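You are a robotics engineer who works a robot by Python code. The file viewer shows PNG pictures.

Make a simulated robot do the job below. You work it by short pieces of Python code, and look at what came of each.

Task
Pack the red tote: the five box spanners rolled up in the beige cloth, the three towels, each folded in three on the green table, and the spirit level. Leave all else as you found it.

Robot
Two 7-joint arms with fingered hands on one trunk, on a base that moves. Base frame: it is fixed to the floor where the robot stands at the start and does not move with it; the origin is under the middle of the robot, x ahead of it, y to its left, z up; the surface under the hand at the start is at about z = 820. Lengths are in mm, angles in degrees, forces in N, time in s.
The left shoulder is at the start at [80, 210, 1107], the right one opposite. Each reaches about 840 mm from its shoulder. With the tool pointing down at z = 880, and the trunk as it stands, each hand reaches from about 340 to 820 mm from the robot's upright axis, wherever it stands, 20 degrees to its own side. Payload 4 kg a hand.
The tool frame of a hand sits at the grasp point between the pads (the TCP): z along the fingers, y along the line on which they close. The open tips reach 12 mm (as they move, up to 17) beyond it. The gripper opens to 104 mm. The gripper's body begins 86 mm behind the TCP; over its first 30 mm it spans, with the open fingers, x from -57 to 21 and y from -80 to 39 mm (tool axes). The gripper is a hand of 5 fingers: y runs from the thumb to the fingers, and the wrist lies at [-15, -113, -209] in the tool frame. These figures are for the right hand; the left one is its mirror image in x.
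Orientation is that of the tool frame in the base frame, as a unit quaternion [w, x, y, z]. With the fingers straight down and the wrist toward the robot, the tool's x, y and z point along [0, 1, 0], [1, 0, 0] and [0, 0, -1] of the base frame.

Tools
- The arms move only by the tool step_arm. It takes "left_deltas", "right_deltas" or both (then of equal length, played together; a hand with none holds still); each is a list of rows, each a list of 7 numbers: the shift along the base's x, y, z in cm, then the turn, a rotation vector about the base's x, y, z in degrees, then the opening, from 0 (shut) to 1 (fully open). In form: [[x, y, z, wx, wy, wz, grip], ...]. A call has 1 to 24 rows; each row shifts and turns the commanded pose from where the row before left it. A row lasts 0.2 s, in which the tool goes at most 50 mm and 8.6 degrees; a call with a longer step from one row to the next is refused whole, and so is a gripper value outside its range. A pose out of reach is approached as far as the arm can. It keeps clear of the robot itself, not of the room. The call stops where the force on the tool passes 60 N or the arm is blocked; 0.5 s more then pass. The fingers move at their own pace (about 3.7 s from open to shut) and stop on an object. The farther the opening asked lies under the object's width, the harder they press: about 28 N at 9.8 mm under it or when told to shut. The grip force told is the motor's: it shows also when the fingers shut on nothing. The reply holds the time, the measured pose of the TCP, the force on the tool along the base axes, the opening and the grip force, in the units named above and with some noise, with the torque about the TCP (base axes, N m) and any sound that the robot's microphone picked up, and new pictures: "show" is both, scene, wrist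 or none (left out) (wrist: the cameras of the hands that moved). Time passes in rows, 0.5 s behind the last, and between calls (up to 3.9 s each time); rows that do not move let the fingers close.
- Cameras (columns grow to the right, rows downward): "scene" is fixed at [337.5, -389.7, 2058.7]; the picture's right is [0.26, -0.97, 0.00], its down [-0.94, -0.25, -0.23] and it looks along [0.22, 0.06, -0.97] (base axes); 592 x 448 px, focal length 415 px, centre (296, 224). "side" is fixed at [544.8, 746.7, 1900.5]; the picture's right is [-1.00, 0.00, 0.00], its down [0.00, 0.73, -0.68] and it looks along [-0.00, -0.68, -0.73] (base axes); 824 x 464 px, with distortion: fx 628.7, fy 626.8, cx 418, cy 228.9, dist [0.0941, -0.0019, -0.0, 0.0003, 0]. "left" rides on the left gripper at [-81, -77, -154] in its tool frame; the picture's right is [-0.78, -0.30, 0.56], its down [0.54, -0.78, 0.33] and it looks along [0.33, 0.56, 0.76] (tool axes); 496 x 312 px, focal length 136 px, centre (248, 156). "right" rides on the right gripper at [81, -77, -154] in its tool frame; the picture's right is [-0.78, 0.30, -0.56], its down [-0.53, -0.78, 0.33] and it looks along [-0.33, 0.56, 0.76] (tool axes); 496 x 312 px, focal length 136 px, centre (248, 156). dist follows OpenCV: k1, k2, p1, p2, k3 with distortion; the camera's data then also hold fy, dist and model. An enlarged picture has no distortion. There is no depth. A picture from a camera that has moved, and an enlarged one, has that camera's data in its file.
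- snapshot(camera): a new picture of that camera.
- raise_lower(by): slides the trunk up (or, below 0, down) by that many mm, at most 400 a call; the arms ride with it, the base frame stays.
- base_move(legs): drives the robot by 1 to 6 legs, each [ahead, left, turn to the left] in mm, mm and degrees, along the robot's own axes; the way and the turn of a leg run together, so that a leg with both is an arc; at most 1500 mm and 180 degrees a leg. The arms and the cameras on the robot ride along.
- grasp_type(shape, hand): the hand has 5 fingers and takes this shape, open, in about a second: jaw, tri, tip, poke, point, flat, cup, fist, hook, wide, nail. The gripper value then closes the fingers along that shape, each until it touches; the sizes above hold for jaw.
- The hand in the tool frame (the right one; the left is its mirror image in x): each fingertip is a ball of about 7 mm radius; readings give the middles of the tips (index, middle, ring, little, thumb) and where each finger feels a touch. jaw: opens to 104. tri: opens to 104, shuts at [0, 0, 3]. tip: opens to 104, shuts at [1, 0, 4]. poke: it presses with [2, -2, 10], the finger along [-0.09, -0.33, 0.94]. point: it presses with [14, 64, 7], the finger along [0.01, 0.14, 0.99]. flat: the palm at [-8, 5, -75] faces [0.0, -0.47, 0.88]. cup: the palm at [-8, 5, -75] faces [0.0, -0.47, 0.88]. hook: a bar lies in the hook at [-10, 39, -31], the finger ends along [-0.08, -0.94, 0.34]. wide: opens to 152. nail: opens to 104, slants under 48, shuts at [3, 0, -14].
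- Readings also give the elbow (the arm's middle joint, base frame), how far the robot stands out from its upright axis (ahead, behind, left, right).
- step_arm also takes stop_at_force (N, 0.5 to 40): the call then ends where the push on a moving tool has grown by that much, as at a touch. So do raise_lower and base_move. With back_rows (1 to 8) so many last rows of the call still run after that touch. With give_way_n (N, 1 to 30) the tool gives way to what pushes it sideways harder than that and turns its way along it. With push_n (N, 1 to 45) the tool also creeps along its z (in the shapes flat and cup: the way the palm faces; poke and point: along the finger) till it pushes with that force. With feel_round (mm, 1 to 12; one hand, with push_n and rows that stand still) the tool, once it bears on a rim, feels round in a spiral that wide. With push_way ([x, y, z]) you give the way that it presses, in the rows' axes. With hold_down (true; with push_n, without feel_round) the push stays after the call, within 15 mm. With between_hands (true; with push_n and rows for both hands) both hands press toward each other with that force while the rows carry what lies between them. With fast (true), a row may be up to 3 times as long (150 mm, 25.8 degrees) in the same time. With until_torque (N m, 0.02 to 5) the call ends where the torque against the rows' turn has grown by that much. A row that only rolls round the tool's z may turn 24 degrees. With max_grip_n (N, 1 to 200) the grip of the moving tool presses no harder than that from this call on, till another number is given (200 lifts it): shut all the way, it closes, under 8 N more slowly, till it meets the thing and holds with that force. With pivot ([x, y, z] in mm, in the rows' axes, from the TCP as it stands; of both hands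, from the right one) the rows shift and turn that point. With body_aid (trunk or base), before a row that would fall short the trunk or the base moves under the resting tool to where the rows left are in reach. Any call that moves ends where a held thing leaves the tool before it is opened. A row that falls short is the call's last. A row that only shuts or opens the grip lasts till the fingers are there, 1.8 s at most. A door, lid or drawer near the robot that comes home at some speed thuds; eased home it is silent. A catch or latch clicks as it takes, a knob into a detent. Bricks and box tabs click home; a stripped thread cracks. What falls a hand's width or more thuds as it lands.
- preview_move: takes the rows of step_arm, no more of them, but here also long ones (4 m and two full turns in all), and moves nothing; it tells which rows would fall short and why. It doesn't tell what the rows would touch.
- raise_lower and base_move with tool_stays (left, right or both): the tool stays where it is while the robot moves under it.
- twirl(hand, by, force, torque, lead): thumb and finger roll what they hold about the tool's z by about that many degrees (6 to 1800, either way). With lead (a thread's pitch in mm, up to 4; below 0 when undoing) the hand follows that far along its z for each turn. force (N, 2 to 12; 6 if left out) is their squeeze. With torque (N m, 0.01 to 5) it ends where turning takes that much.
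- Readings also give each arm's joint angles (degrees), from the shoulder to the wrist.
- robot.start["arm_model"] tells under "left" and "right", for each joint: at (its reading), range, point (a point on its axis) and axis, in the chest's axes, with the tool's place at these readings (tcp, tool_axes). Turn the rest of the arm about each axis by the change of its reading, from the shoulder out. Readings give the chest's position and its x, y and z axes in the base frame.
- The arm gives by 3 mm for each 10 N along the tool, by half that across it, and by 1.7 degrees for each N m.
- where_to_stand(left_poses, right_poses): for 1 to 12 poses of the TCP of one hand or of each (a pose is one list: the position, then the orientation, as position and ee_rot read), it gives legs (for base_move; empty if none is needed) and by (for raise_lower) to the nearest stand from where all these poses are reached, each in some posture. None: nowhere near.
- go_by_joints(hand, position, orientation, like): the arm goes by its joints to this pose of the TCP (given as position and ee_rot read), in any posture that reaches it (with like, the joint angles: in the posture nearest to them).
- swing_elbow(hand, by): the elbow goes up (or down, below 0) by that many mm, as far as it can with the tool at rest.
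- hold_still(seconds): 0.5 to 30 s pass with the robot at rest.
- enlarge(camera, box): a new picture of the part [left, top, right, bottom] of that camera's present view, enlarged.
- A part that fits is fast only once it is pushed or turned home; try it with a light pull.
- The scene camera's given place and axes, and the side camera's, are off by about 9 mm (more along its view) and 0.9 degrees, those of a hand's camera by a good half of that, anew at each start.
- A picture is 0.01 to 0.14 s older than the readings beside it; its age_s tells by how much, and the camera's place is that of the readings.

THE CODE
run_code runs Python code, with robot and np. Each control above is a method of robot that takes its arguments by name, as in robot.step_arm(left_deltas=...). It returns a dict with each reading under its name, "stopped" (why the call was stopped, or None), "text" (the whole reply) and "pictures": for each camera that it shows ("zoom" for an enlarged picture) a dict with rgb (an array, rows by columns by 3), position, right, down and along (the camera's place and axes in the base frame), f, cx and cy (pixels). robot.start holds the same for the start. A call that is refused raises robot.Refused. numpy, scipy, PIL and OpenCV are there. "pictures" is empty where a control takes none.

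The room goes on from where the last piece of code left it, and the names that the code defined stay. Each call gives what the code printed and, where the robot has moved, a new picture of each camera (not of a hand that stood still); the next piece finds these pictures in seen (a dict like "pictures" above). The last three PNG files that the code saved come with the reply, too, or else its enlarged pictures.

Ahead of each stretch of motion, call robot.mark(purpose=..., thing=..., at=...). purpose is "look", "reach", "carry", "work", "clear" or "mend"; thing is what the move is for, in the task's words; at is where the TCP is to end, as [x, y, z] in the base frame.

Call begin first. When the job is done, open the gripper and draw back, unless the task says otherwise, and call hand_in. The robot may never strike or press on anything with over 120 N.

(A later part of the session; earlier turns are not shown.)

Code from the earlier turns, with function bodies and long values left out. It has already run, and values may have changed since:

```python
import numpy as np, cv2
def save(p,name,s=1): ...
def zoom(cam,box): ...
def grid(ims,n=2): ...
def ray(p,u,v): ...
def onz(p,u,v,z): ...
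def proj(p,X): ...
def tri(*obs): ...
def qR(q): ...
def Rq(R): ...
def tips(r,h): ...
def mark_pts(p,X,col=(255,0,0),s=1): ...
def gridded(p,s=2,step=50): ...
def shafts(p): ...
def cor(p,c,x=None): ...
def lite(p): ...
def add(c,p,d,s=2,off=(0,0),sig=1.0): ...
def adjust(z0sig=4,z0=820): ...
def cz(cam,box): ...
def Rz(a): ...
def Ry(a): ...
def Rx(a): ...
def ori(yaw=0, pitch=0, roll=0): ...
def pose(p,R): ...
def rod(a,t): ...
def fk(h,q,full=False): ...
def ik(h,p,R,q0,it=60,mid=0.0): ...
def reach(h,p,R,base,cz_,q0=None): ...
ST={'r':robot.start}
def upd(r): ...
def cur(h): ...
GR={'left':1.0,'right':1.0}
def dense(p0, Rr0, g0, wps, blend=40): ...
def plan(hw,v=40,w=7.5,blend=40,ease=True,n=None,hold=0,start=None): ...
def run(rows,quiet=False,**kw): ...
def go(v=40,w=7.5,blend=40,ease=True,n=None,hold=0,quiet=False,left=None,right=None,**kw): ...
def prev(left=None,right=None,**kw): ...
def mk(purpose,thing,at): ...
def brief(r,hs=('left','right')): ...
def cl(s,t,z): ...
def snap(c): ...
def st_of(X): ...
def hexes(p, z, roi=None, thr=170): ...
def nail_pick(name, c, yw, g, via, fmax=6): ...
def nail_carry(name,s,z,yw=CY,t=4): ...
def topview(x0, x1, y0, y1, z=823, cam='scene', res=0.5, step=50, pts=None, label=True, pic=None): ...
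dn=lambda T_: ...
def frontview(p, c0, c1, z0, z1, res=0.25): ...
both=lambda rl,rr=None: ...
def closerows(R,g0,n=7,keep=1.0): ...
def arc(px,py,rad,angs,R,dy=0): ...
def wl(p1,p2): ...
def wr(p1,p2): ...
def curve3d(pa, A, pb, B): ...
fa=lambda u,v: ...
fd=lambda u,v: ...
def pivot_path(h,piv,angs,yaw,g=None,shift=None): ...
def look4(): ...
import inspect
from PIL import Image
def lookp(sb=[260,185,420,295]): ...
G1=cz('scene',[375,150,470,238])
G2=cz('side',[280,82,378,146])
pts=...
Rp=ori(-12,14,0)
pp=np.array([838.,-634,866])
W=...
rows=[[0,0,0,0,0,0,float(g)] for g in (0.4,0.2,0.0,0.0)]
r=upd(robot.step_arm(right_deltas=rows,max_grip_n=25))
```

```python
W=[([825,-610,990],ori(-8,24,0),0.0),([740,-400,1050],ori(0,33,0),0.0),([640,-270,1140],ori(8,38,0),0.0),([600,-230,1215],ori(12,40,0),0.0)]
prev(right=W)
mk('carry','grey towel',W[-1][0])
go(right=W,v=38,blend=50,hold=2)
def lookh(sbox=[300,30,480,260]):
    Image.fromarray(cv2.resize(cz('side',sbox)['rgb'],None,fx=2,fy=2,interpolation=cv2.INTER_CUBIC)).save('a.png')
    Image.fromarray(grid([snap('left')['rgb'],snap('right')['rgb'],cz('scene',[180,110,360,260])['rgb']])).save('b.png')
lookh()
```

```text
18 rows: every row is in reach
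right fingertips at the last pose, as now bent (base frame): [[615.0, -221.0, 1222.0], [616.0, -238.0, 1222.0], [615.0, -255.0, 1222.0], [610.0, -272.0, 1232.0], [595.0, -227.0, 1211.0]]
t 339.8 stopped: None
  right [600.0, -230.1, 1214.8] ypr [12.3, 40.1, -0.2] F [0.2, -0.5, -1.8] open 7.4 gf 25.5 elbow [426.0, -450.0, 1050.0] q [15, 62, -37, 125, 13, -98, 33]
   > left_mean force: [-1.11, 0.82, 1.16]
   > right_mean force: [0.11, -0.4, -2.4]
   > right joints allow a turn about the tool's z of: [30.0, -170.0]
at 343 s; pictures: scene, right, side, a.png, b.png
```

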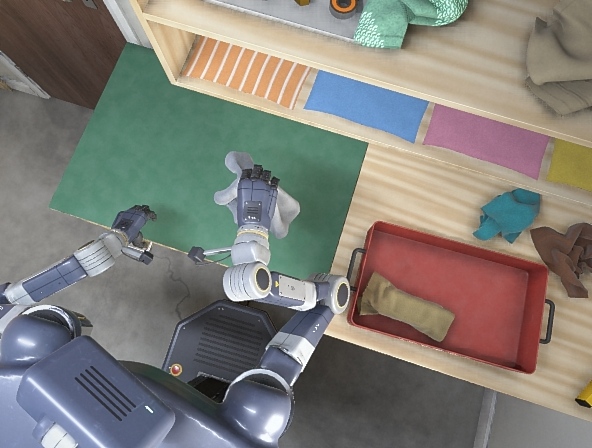

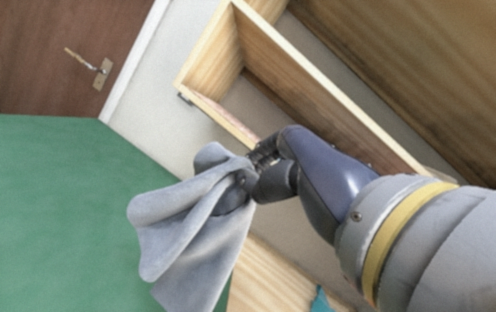

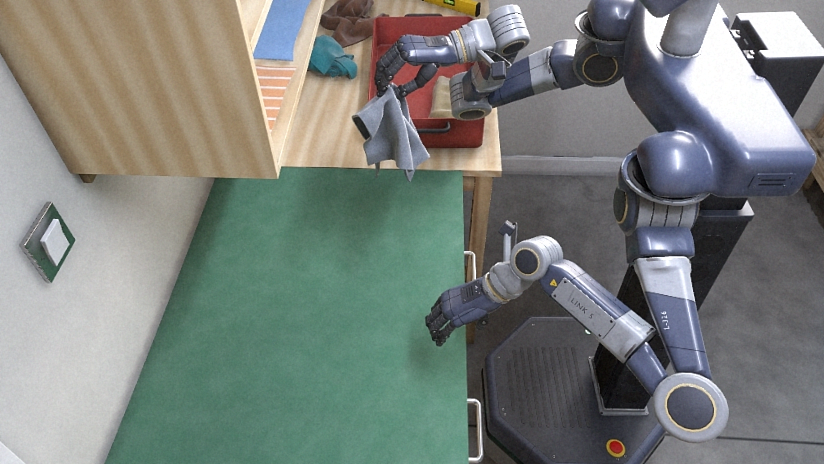

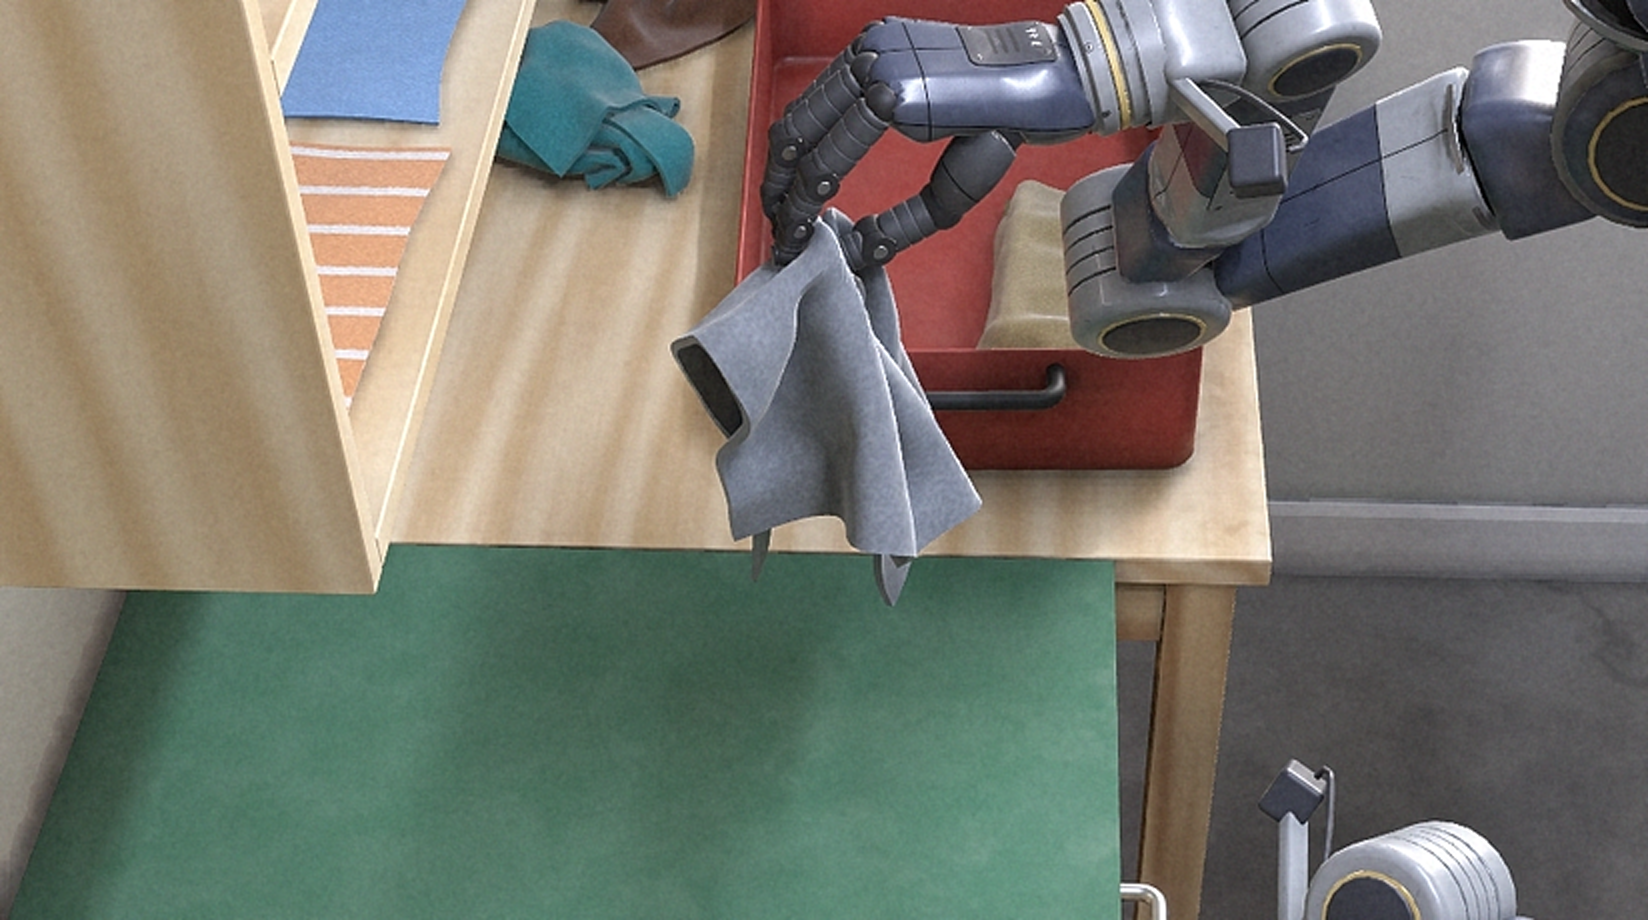

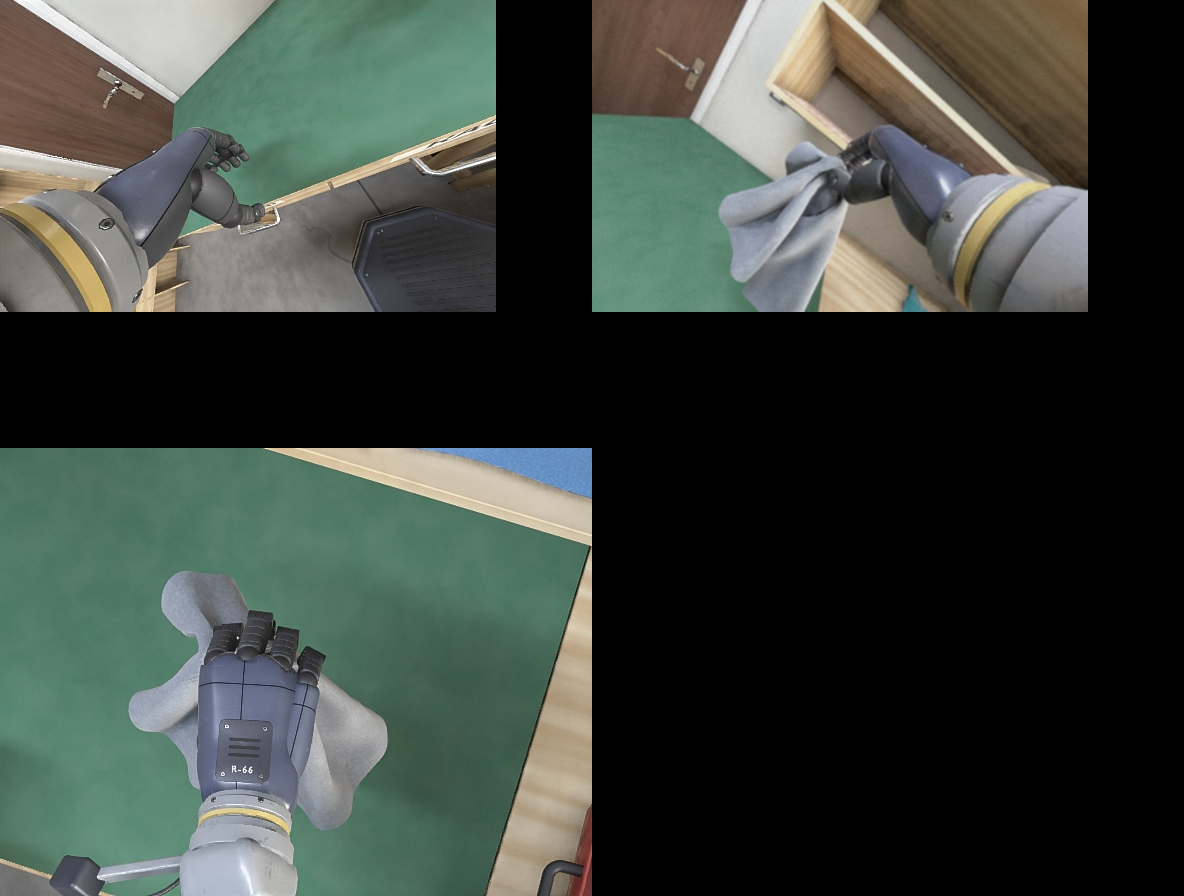

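```python
SD=cz('side',[300,30,480,260])
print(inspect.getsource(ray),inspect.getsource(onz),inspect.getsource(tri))
def ony(p,u,v,y):
    a=onz(p,u,v,800); b=onz(p,u,v,1000); t=(y-a[1])/(b[1]-a[1]); return a+t*(b-a)
for nm,uv in [('far low',(757/2,581/2)),('near low',(892/2,604/2)),('c3',(736/2,540/2)),('c4',(905/2,565/2)),('c5',(981/2,503/2))]:
    print(nm,[ony(SD,*uv,y).round(0).tolist() for y in (-150,-200,-250,-300)])
```

```text
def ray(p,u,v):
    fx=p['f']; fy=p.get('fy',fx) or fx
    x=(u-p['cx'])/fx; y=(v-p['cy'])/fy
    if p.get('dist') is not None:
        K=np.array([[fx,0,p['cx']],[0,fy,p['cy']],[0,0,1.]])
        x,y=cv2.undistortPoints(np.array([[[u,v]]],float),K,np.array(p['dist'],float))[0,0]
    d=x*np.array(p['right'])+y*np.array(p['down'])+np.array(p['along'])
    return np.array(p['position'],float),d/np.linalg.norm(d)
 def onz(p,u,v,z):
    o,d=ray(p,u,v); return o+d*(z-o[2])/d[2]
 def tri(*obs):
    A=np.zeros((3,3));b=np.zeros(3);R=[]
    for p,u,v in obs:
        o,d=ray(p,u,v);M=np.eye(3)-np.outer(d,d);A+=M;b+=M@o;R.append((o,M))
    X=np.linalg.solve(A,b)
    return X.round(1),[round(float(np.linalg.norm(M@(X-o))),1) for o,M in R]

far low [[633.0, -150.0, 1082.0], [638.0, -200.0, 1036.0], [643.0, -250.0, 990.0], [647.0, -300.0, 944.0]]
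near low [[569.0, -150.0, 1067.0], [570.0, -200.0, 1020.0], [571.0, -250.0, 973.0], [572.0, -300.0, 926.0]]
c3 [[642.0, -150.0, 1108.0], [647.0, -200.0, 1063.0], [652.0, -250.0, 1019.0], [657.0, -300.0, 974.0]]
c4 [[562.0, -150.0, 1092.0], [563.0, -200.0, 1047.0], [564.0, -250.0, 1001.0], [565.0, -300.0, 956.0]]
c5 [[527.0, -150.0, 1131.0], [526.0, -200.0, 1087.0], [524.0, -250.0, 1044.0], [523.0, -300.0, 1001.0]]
at 343 s; pictures: 541_zoom.png
```

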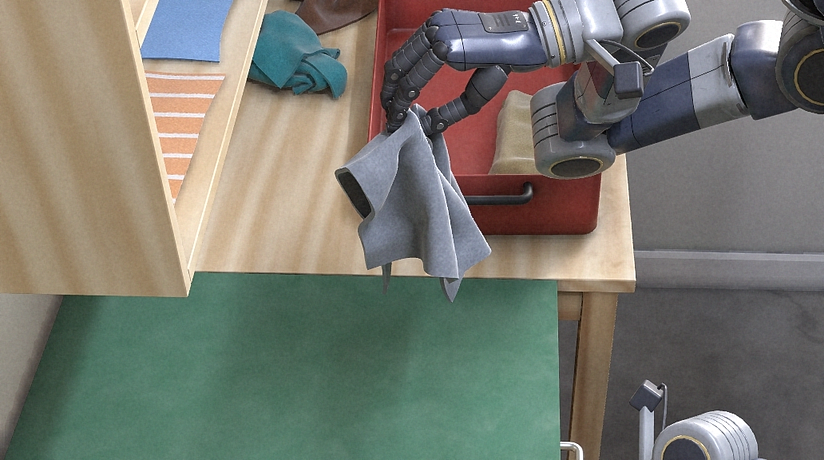

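```python
RLs=ori(0,0,-75)
W=[([575,-90,985],RLs,0.55)]
prev(left=W+[([575,-255,975],RLs,0.55)])
mk('reach','grey towel',[575,-255,975])
go(left=W,v=35,w=8,hold=1)
SD=cz('side',[330,60,470,220]); PL=snap('left')
Image.fromarray(gridded(SD,2)).save('a.png'); Image.fromarray(gridded(PL,3)).save('b.png')
```

```text
16 rows: every row is in reach
left fingertips at the last pose, as now bent (base frame): [[613.0, -260.0, 980.0], [613.0, -255.0, 964.0], [614.0, -247.0, 948.0], [616.0, -232.0, 937.0], [536.0, -257.0, 974.0]]
t 345.7 stopped: None
  left [575.5, -90.0, 984.1] ypr [0.0, 0.1, -75.2] F [-0.9, 0.5, 2.0] open 57.1 gf 0.1 elbow [185.0, 221.0, 959.0] q [82, 35, -93, 104, 94, -39, 22]
   > left joints allow a turn about the tool's z of: [170.0, -180.0]
at 346 s; pictures: scene, left, side, a.png, b.png
```

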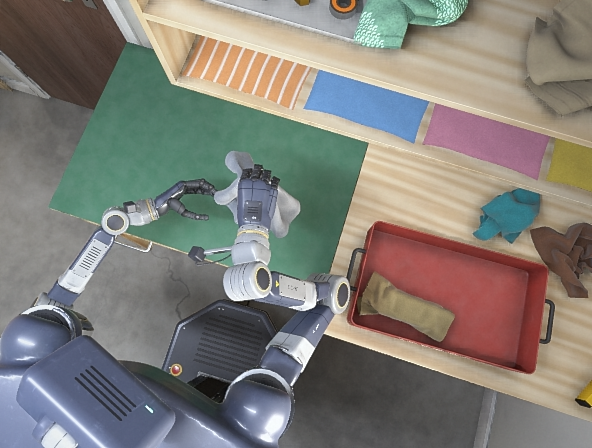

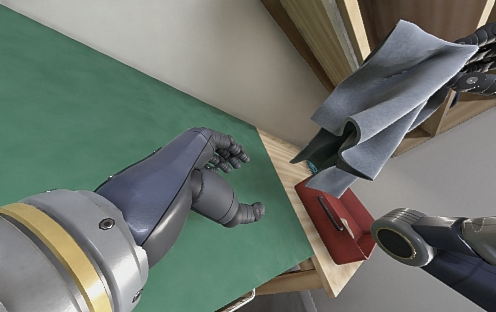

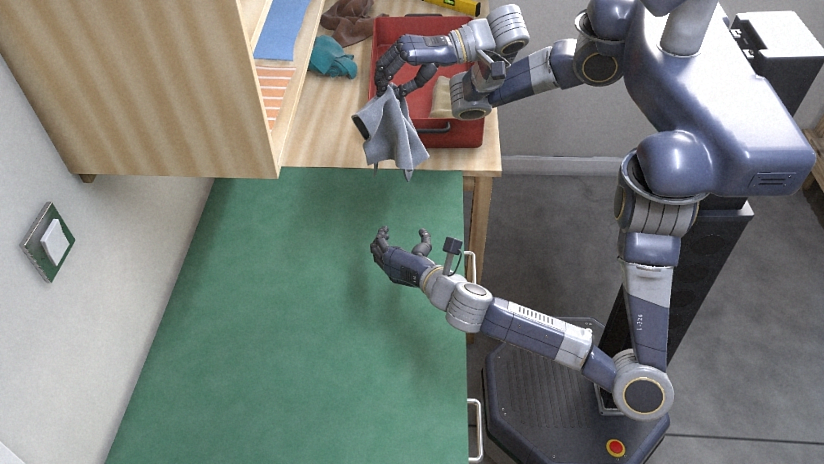

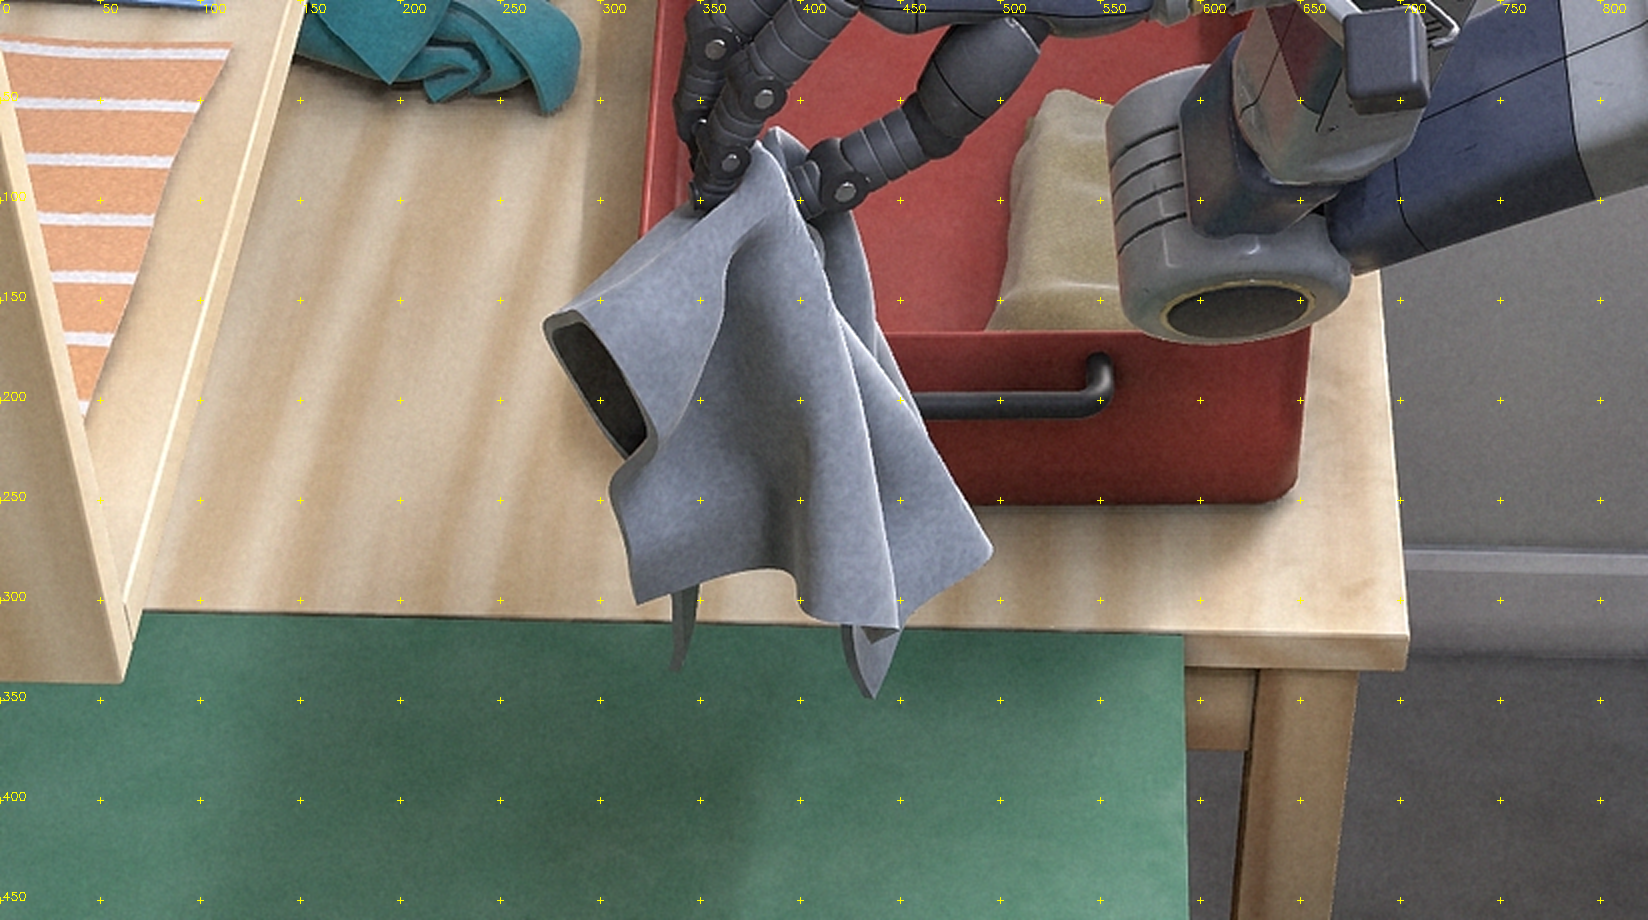

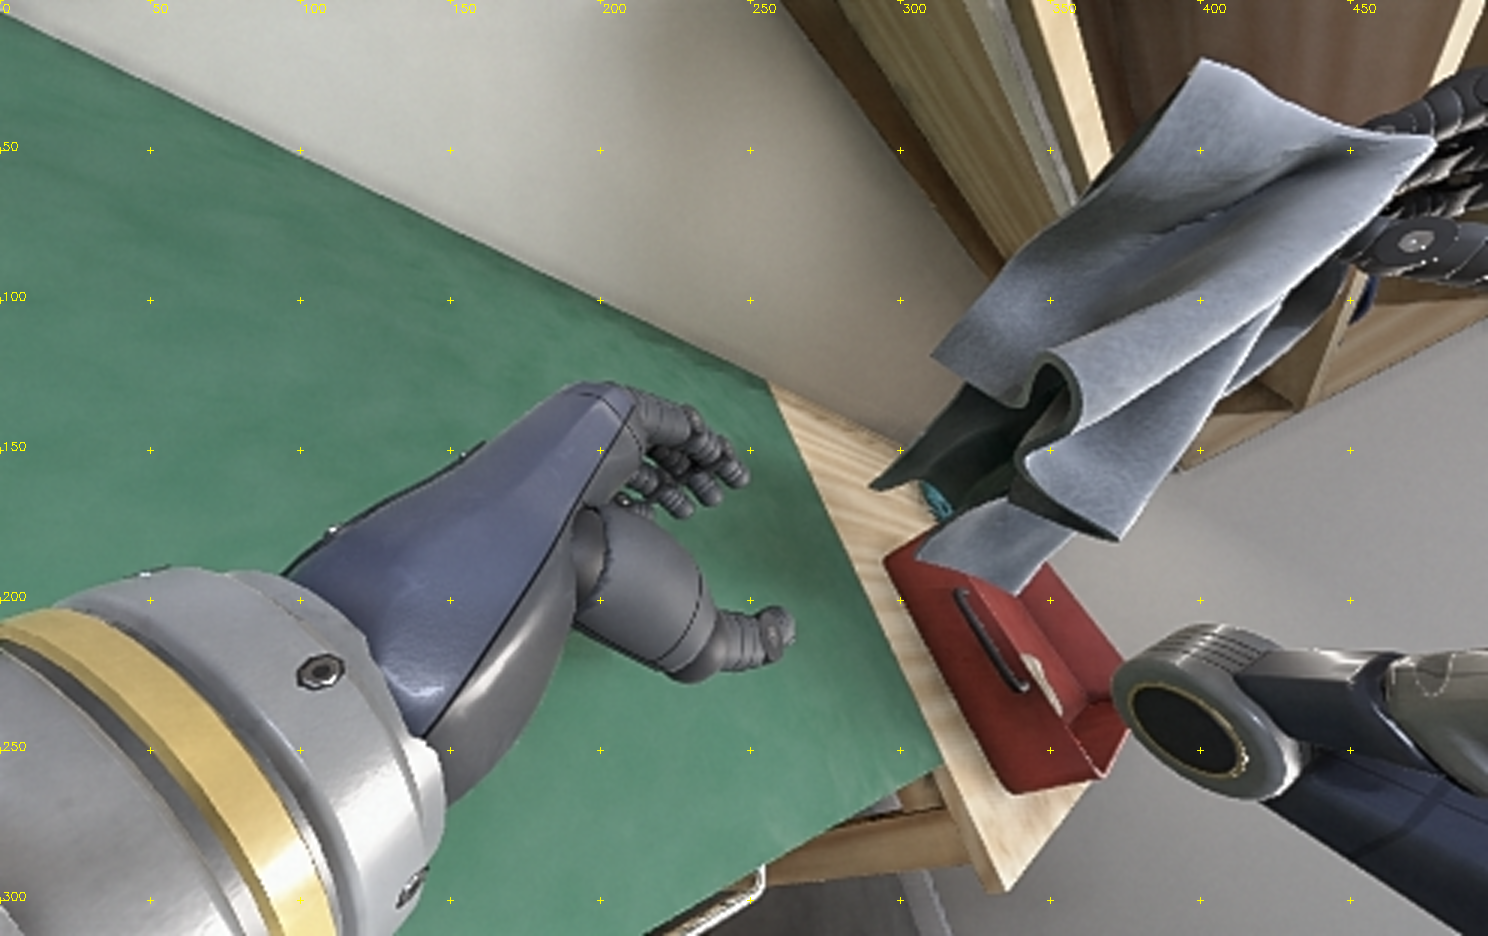

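```python
ZL=cz('left',[280,100,390,210]); Image.fromarray(gridded(ZL,3)).save('a.png')
for nm,a,b in [('far low',(339,335),(290,163)),('near low',(436,349),(305,185)),('c3',(319,302),(310,118)),('c4',(436,321),(337,166)),('c5',(496,275),(372,180)),('ridge',(448,315),(349,117)),('top fold',(272,160),(401,20))]:
    print(nm,tri((SD,*a),(PL,*b)))
```

```text
far low (array([ 640.8, -259.1,  978.7]), [0.2, 0.2])
near low (array([ 568.4, -222.8,  997.8]), [0.7, 0.7])
c3 (array([ 645.8, -179.6, 1081.9]), [0.4, 0.4])
c4 (array([ 562.5, -181.3, 1065.9]), [4.5, 4.5])
c5 (array([ 526.1, -202.8, 1086.1]), [0.5, 0.5])
ridge (array([ 566.2, -120.7, 1116.4]), [10.1, 10.1])
top fold (array([ 661.1, -165.8, 1215.7]), [5.8, 5.8])
at 346 s; pictures: a.png
```

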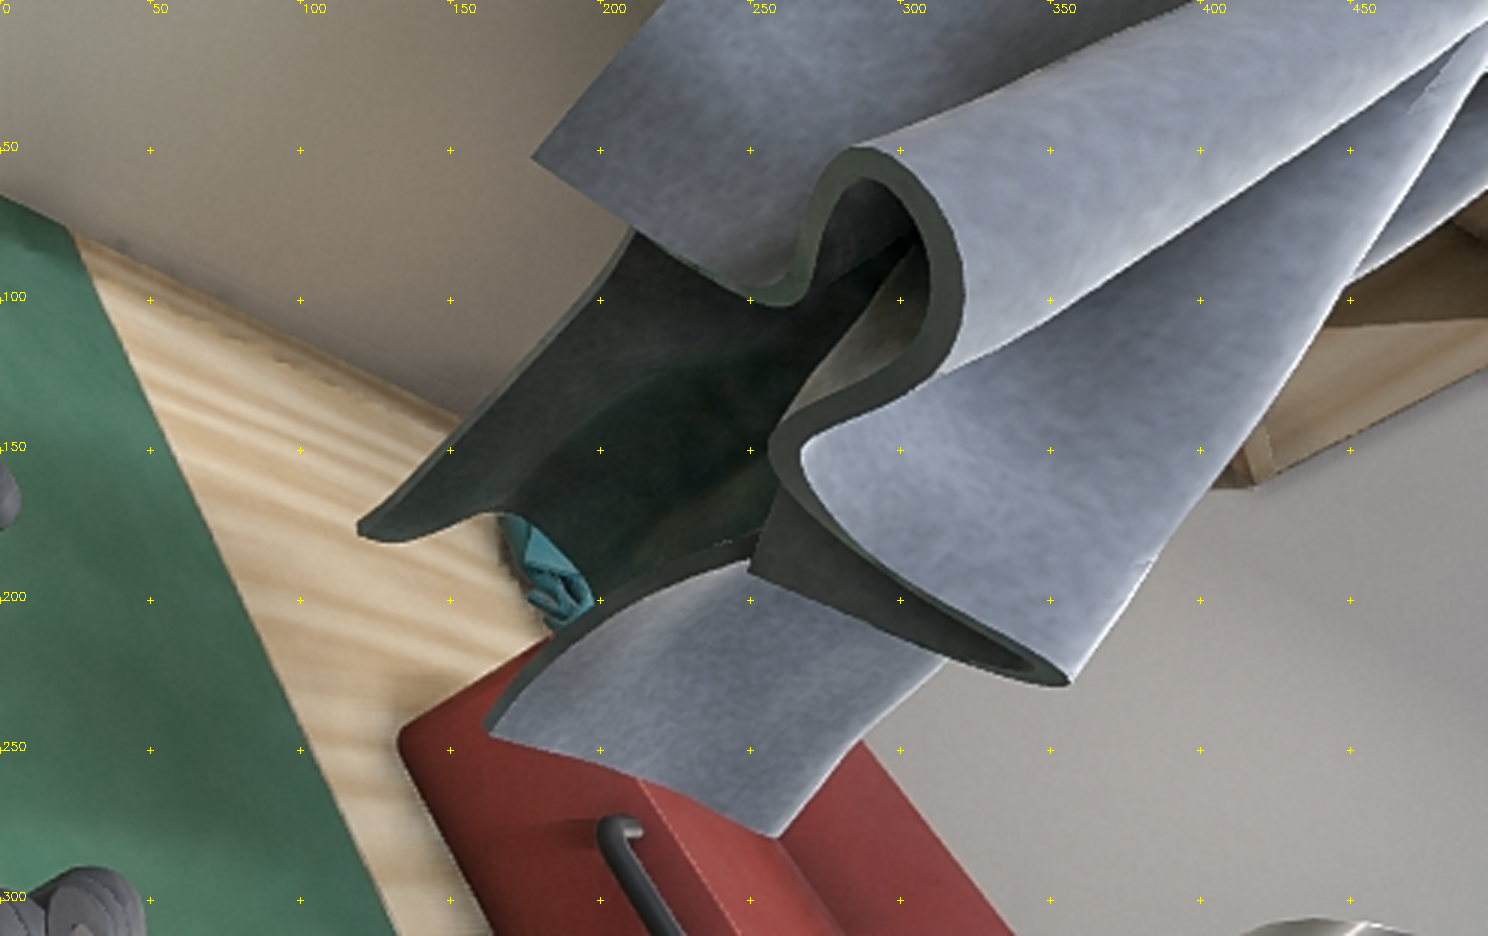

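```python
print(tri((SD,436,321),(ZL,249,190)), tri((SD,436,349),(ZL,162,243)))
RLs=ori(0,0,-85); pc_=np.array([569.,-235,1009])
mk('reach','grey towel',pc_)
go(left=[([571,-170,1000],RLs,0.45),(pc_,RLs,0.35)],v=22,blend=20,hold=1)
print(tips(ST['r'],'left').round(0))
Image.fromarray(grid([cz('left',[190,100,330,240])['rgb'],cz('side',[350,120,450,230])['rgb']])).save('a.png')
```

```text
(array([ 562.9, -184.2, 1063.1]), [4.2, 4.2]) (array([ 568.4, -225.2,  995.5]), [0.6, 0.6])
t 348.8 stopped: None
  left [569.3, -234.4, 1009.0] ypr [-0.1, -0.1, -84.6] F [1.0, 0.9, 0.2] open 36.2 gf 0.0 elbow [229.0, 156.0, 928.0] q [56, 23, -88, 103, 67, -23, 45]
   > left joints allow a turn about the tool's z of: [0.0, -160.0]
[[ 594. -240. 1014.]
 [ 594. -237.  997.]
 [ 595. -232.  981.]
 [ 598. -218.  967.]
 [ 543. -238. 1008.]]
at 349 s; pictures: scene, left, side, a.png
```

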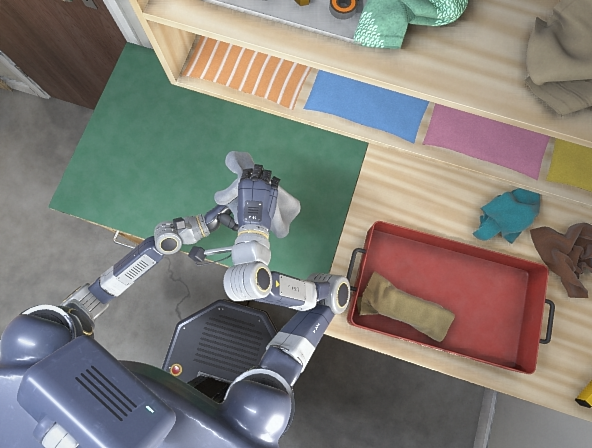

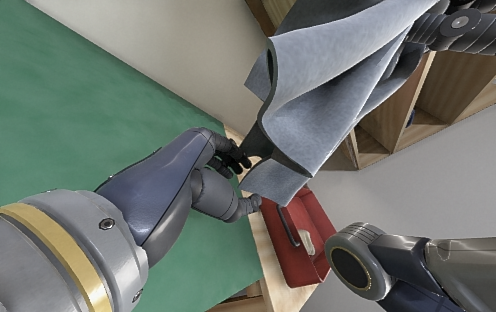

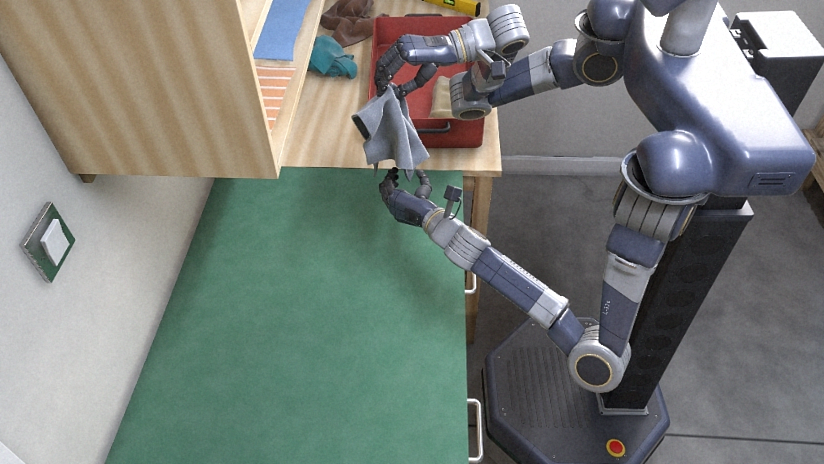

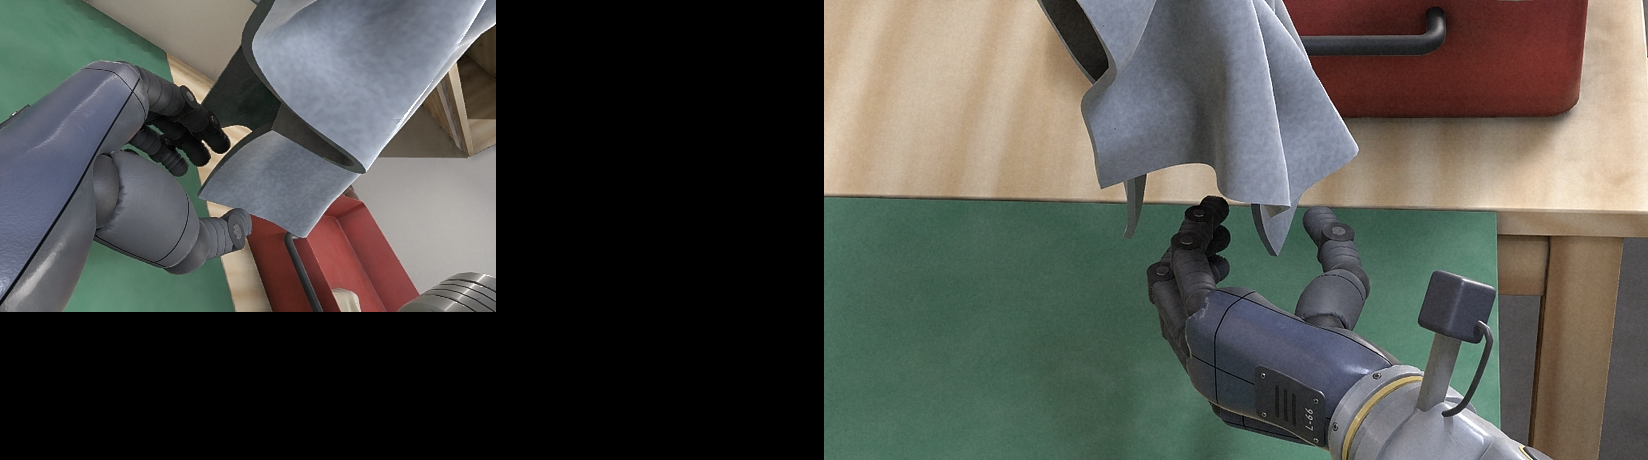

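```python
Z2=cz('left',[190,100,330,240])
print(tri((ZL,258,278),(Z2,303,238)), tri((ZL,162,243),(Z2,200,197)), tri((ZL,249,190),(Z2,272,131)))
for uv in [(205,184),(225,155),(250,138)]:
    o,d=ray(Z2,*uv); print([ (o+d*(x-o[0])/d[0]).round(0).tolist() for x in (570,578)])
for uv in [(230,208),(260,220)]:
    o,d=ray(Z2,*uv); print([ (o+d*(x-o[0])/d[0]).round(0).tolist() for x in (560,568)])
```

```text
(array([ 533.3, -301.5, 1014. ]), [0.2, 0.2]) (array([ 570.5, -235.5,  990.4]), [1.4, 1.4]) (array([ 566.3, -214.2, 1059.4]), [0.5, 0.5])
[[570.0, -227.0, 1003.0], [578.0, -241.0, 992.0]]
[[570.0, -213.0, 1030.0], [578.0, -226.0, 1023.0]]
[[570.0, -214.0, 1047.0], [578.0, -227.0, 1041.0]]
[[560.0, -253.0, 996.0], [568.0, -274.0, 983.0]]
[[560.0, -307.0, 984.0], [568.0, -334.0, 970.0]]
at 349 s; pictures: 552_zoom.png
```

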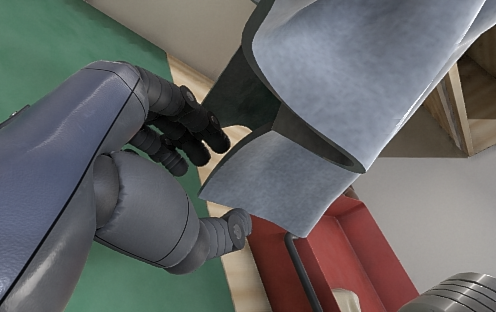

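```python
rows=[[-0.15,-0.35,0.1,0,0,0,0.3],[-0.15,-0.3,0.1,0,0,0,0.22],[0,0,0,0,0,0,0.0],[0,0,0,0,0,0,0.0]]
r=upd(robot.step_arm(left_deltas=rows,max_grip_n=20)); GR['left']=0.0; brief(r,['left'])
Image.fromarray(grid([cz('left',[190,100,330,240])['rgb'],cz('side',[350,120,450,230])['rgb']])).save('a.png')
```

```text
t 351.5 stopped: None
  left [565.9, -241.3, 1011.2] ypr [-0.1, -0.1, -84.6] F [3.0, 1.8, 0.3] open 0.0 gf 19.7 elbow [228.0, 149.0, 925.0] q [55, 22, -87, 104, 63, -24, 47]
   > left_mean force: [3.01, 1.88, 0.24]
   > right_mean force: [0.57, 0.54, -0.67]
   > left joints allow a turn about the tool's z of: [0.0, -160.0]
at 352 s; pictures: scene, left, side, a.png
```

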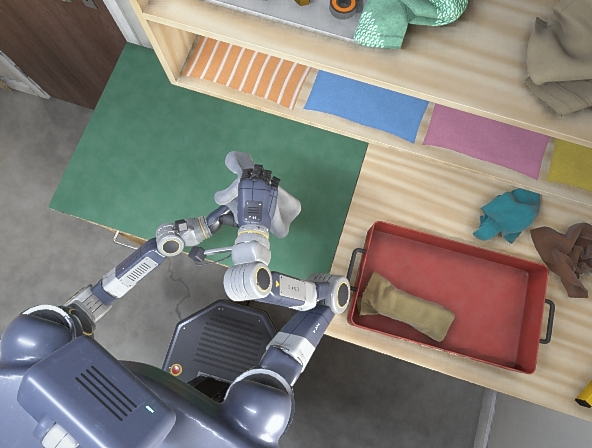

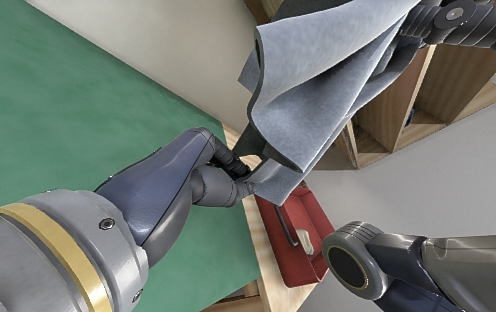

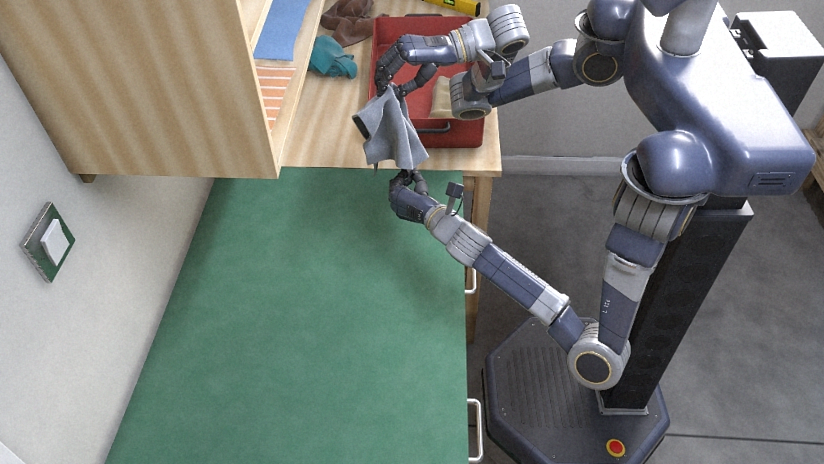

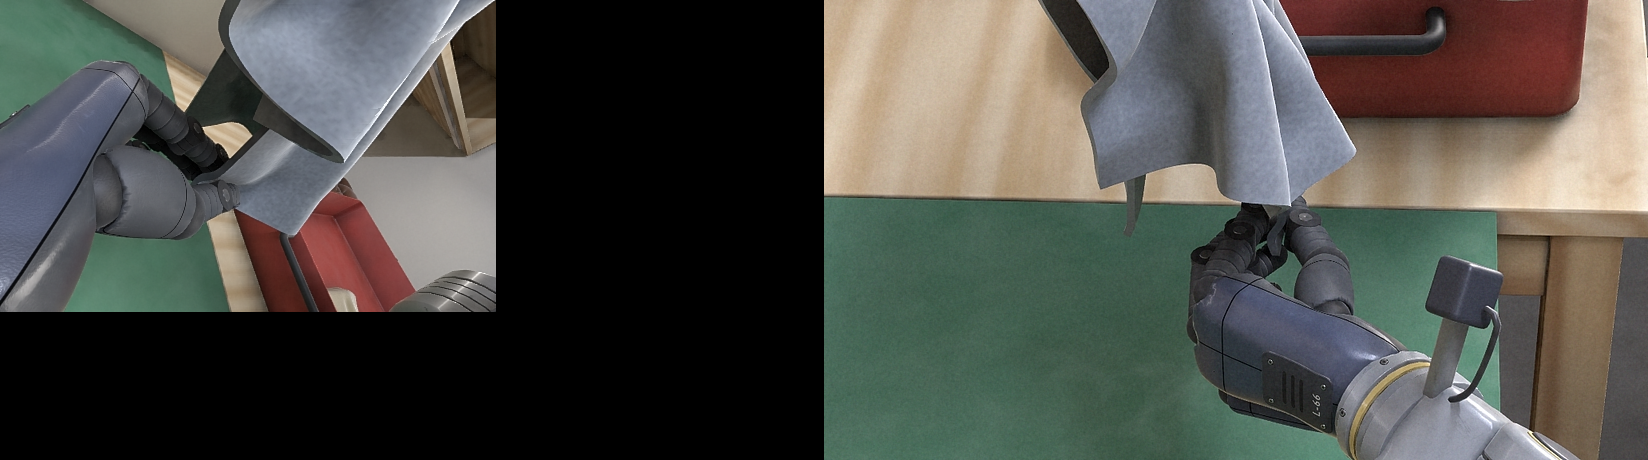

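```python
L=[([572,-150,1060],ori(0,8,-60),0.0),([590,-110,1200],ori(0,25,-25),0.0)]
Rg=[([600,-265,1205],ori(10,36,8),0.0),([600,-300,1150],ori(6,22,30),0.0)]
prev(left=L,right=Rg)
mk('work','grey towel',L[-1][0])
go(left=L,right=Rg,v=28,w=7,blend=40)
lookh([300,20,500,260])
```

```text
10 rows: every row is in reach
left fingertips at the last pose, as now bent (base frame): [[595.0, -116.0, 1199.0], [595.0, -102.0, 1193.0], [595.0, -84.0, 1189.0], [595.0, -66.0, 1194.0], [584.0, -111.0, 1193.0]]
right fingertips at the last pose, as now bent (base frame): [[615.0, -287.0, 1155.0], [616.0, -304.0, 1146.0], [614.0, -321.0, 1139.0], [614.0, -340.0, 1143.0], [593.0, -294.0, 1152.0]]
t 354.5 stopped: None
  left [590.0, -110.1, 1201.1] ypr [-0.1, 25.0, -25.0] F [1.9, -1.1, 0.0] open 0.0 gf 19.7 elbow [402.0, 245.0, 1157.0] q [38, 83, -54, 121, 48, -83, 73]
  right [599.5, -300.1, 1150.3] ypr [5.7, 22.1, 30.0] F [1.4, 1.0, -0.8] open 6.6 gf 25.0 elbow [357.0, -471.0, 982.0] q [27, 46, -16, 118, 48, -95, 26]
   > left joints allow a turn about the tool's z of: [200.0, -80.0]
   > right joints allow a turn about the tool's z of: [130.0, -200.0]
at 355 s; pictures: scene, right, left, side, a.png, b.png
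```

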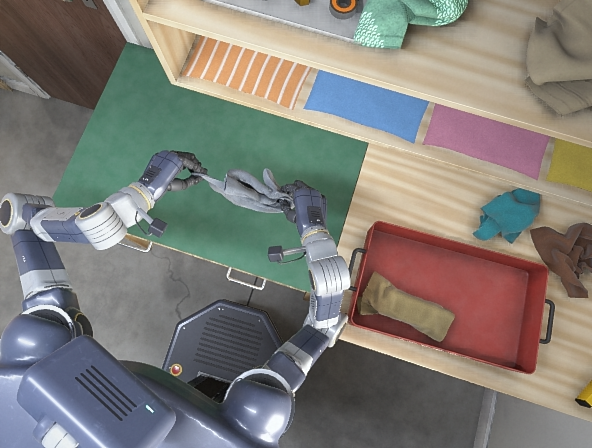

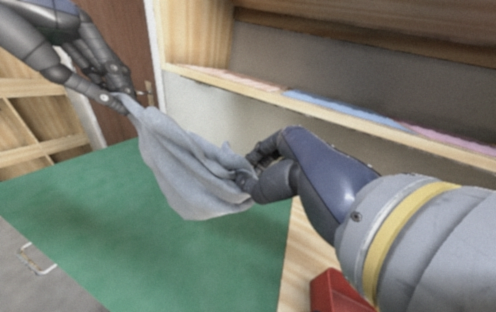

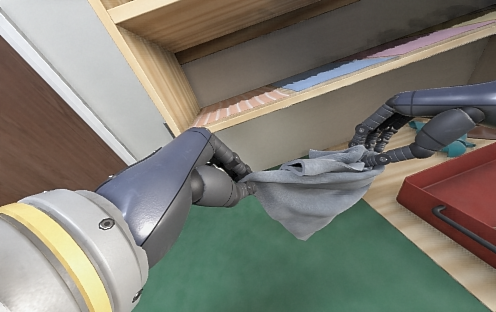

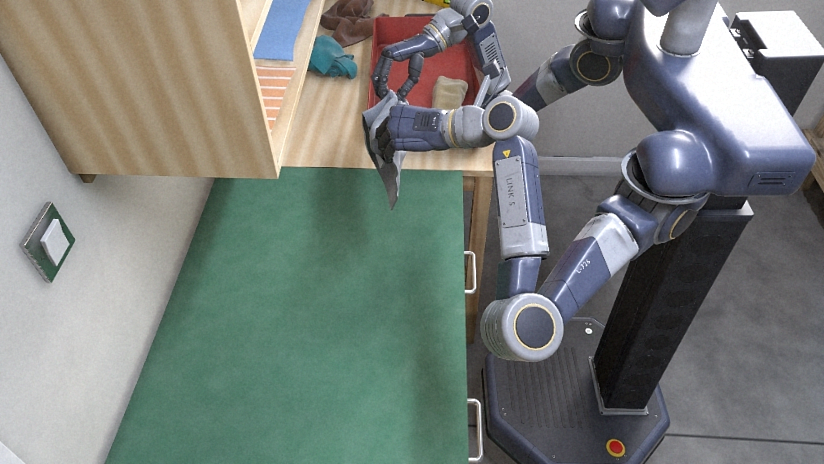

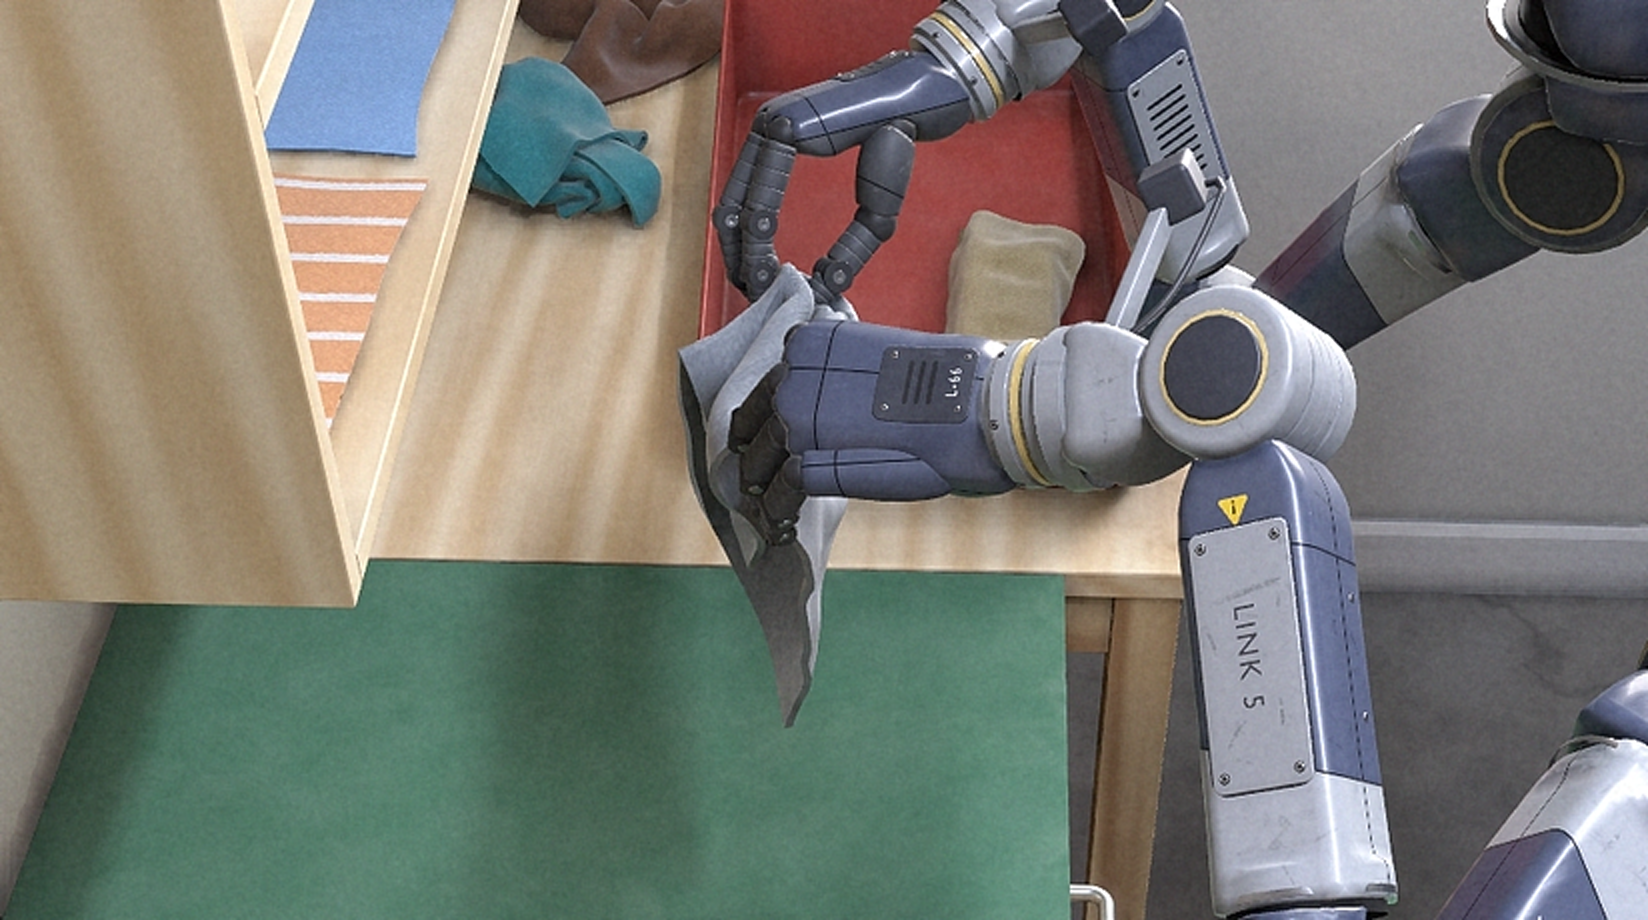

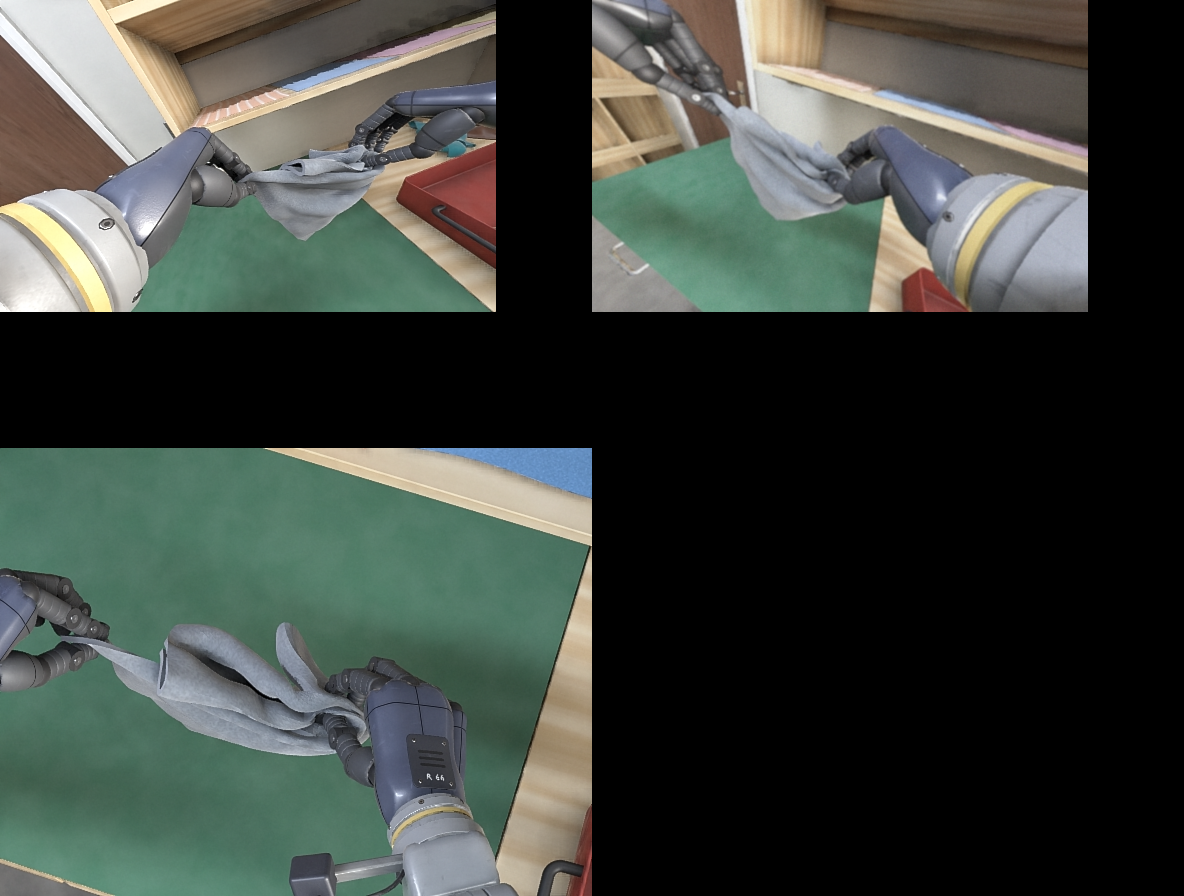

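```python
mk('reach','grey towel',[590,-290,1010])
r=upd(robot.step_arm(right_deltas=[[0,0,0,0,0,0,0.3],[0,-0.2,0,0,0,0,0.45],[0,-0.5,0,0,0,0,0.5]])); GR['right']=0.5
L=[([590,-100,1285],ori(0,32,-10),0.0)]
Rg=[([590,-290,1010],ori(0,0,72),0.5)]
prev(left=L,right=Rg)
go(left=L,right=Rg,v=22,w=6,hold=4)
SD=cz('side',[320,60,480,290]); PR=snap('right')
Image.fromarray(gridded(SD,2)).save('a.png'); Image.fromarray(gridded(PR,3)).save('b.png')
```

```text
8 rows: every row is in reach
left fingertips at the last pose, as now bent (base frame): [[597.0, -105.0, 1284.0], [595.0, -90.0, 1281.0], [593.0, -72.0, 1280.0], [590.0, -55.0, 1289.0], [586.0, -100.0, 1277.0]]
right fingertips at the last pose, as now bent (base frame): [[623.0, -284.0, 1014.0], [623.0, -289.0, 998.0], [623.0, -298.0, 983.0], [625.0, -314.0, 974.0], [557.0, -287.0, 1009.0]]
t 360.9 stopped: None
  left [590.0, -99.7, 1284.7] ypr [0.1, 31.9, -10.2] F [-0.8, -2.3, 1.4] open 0.0 gf 19.7 elbow [421.0, 217.0, 1262.0] q [32, 104, -50, 113, 52, -96, 70]
  right [589.4, -290.1, 1010.0] ypr [0.1, -0.0, 72.2] F [2.2, -2.7, -1.5] open 49.0 gf 0.0 elbow [231.0, -403.0, 909.0] q [28, 15, -7, 102, 71, -81, 19]
   > left_mean force: [-0.8, -2.3, 1.44]
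   > right_mean force: [0.62, -2.74, -0.01]
   > left joints allow a turn about the tool's z of: [150.0, -30.0]
   > right joints allow a turn about the tool's z of: [180.0, -130.0]
at 362 s; pictures: scene, right, left, side, a.png, b.png
```

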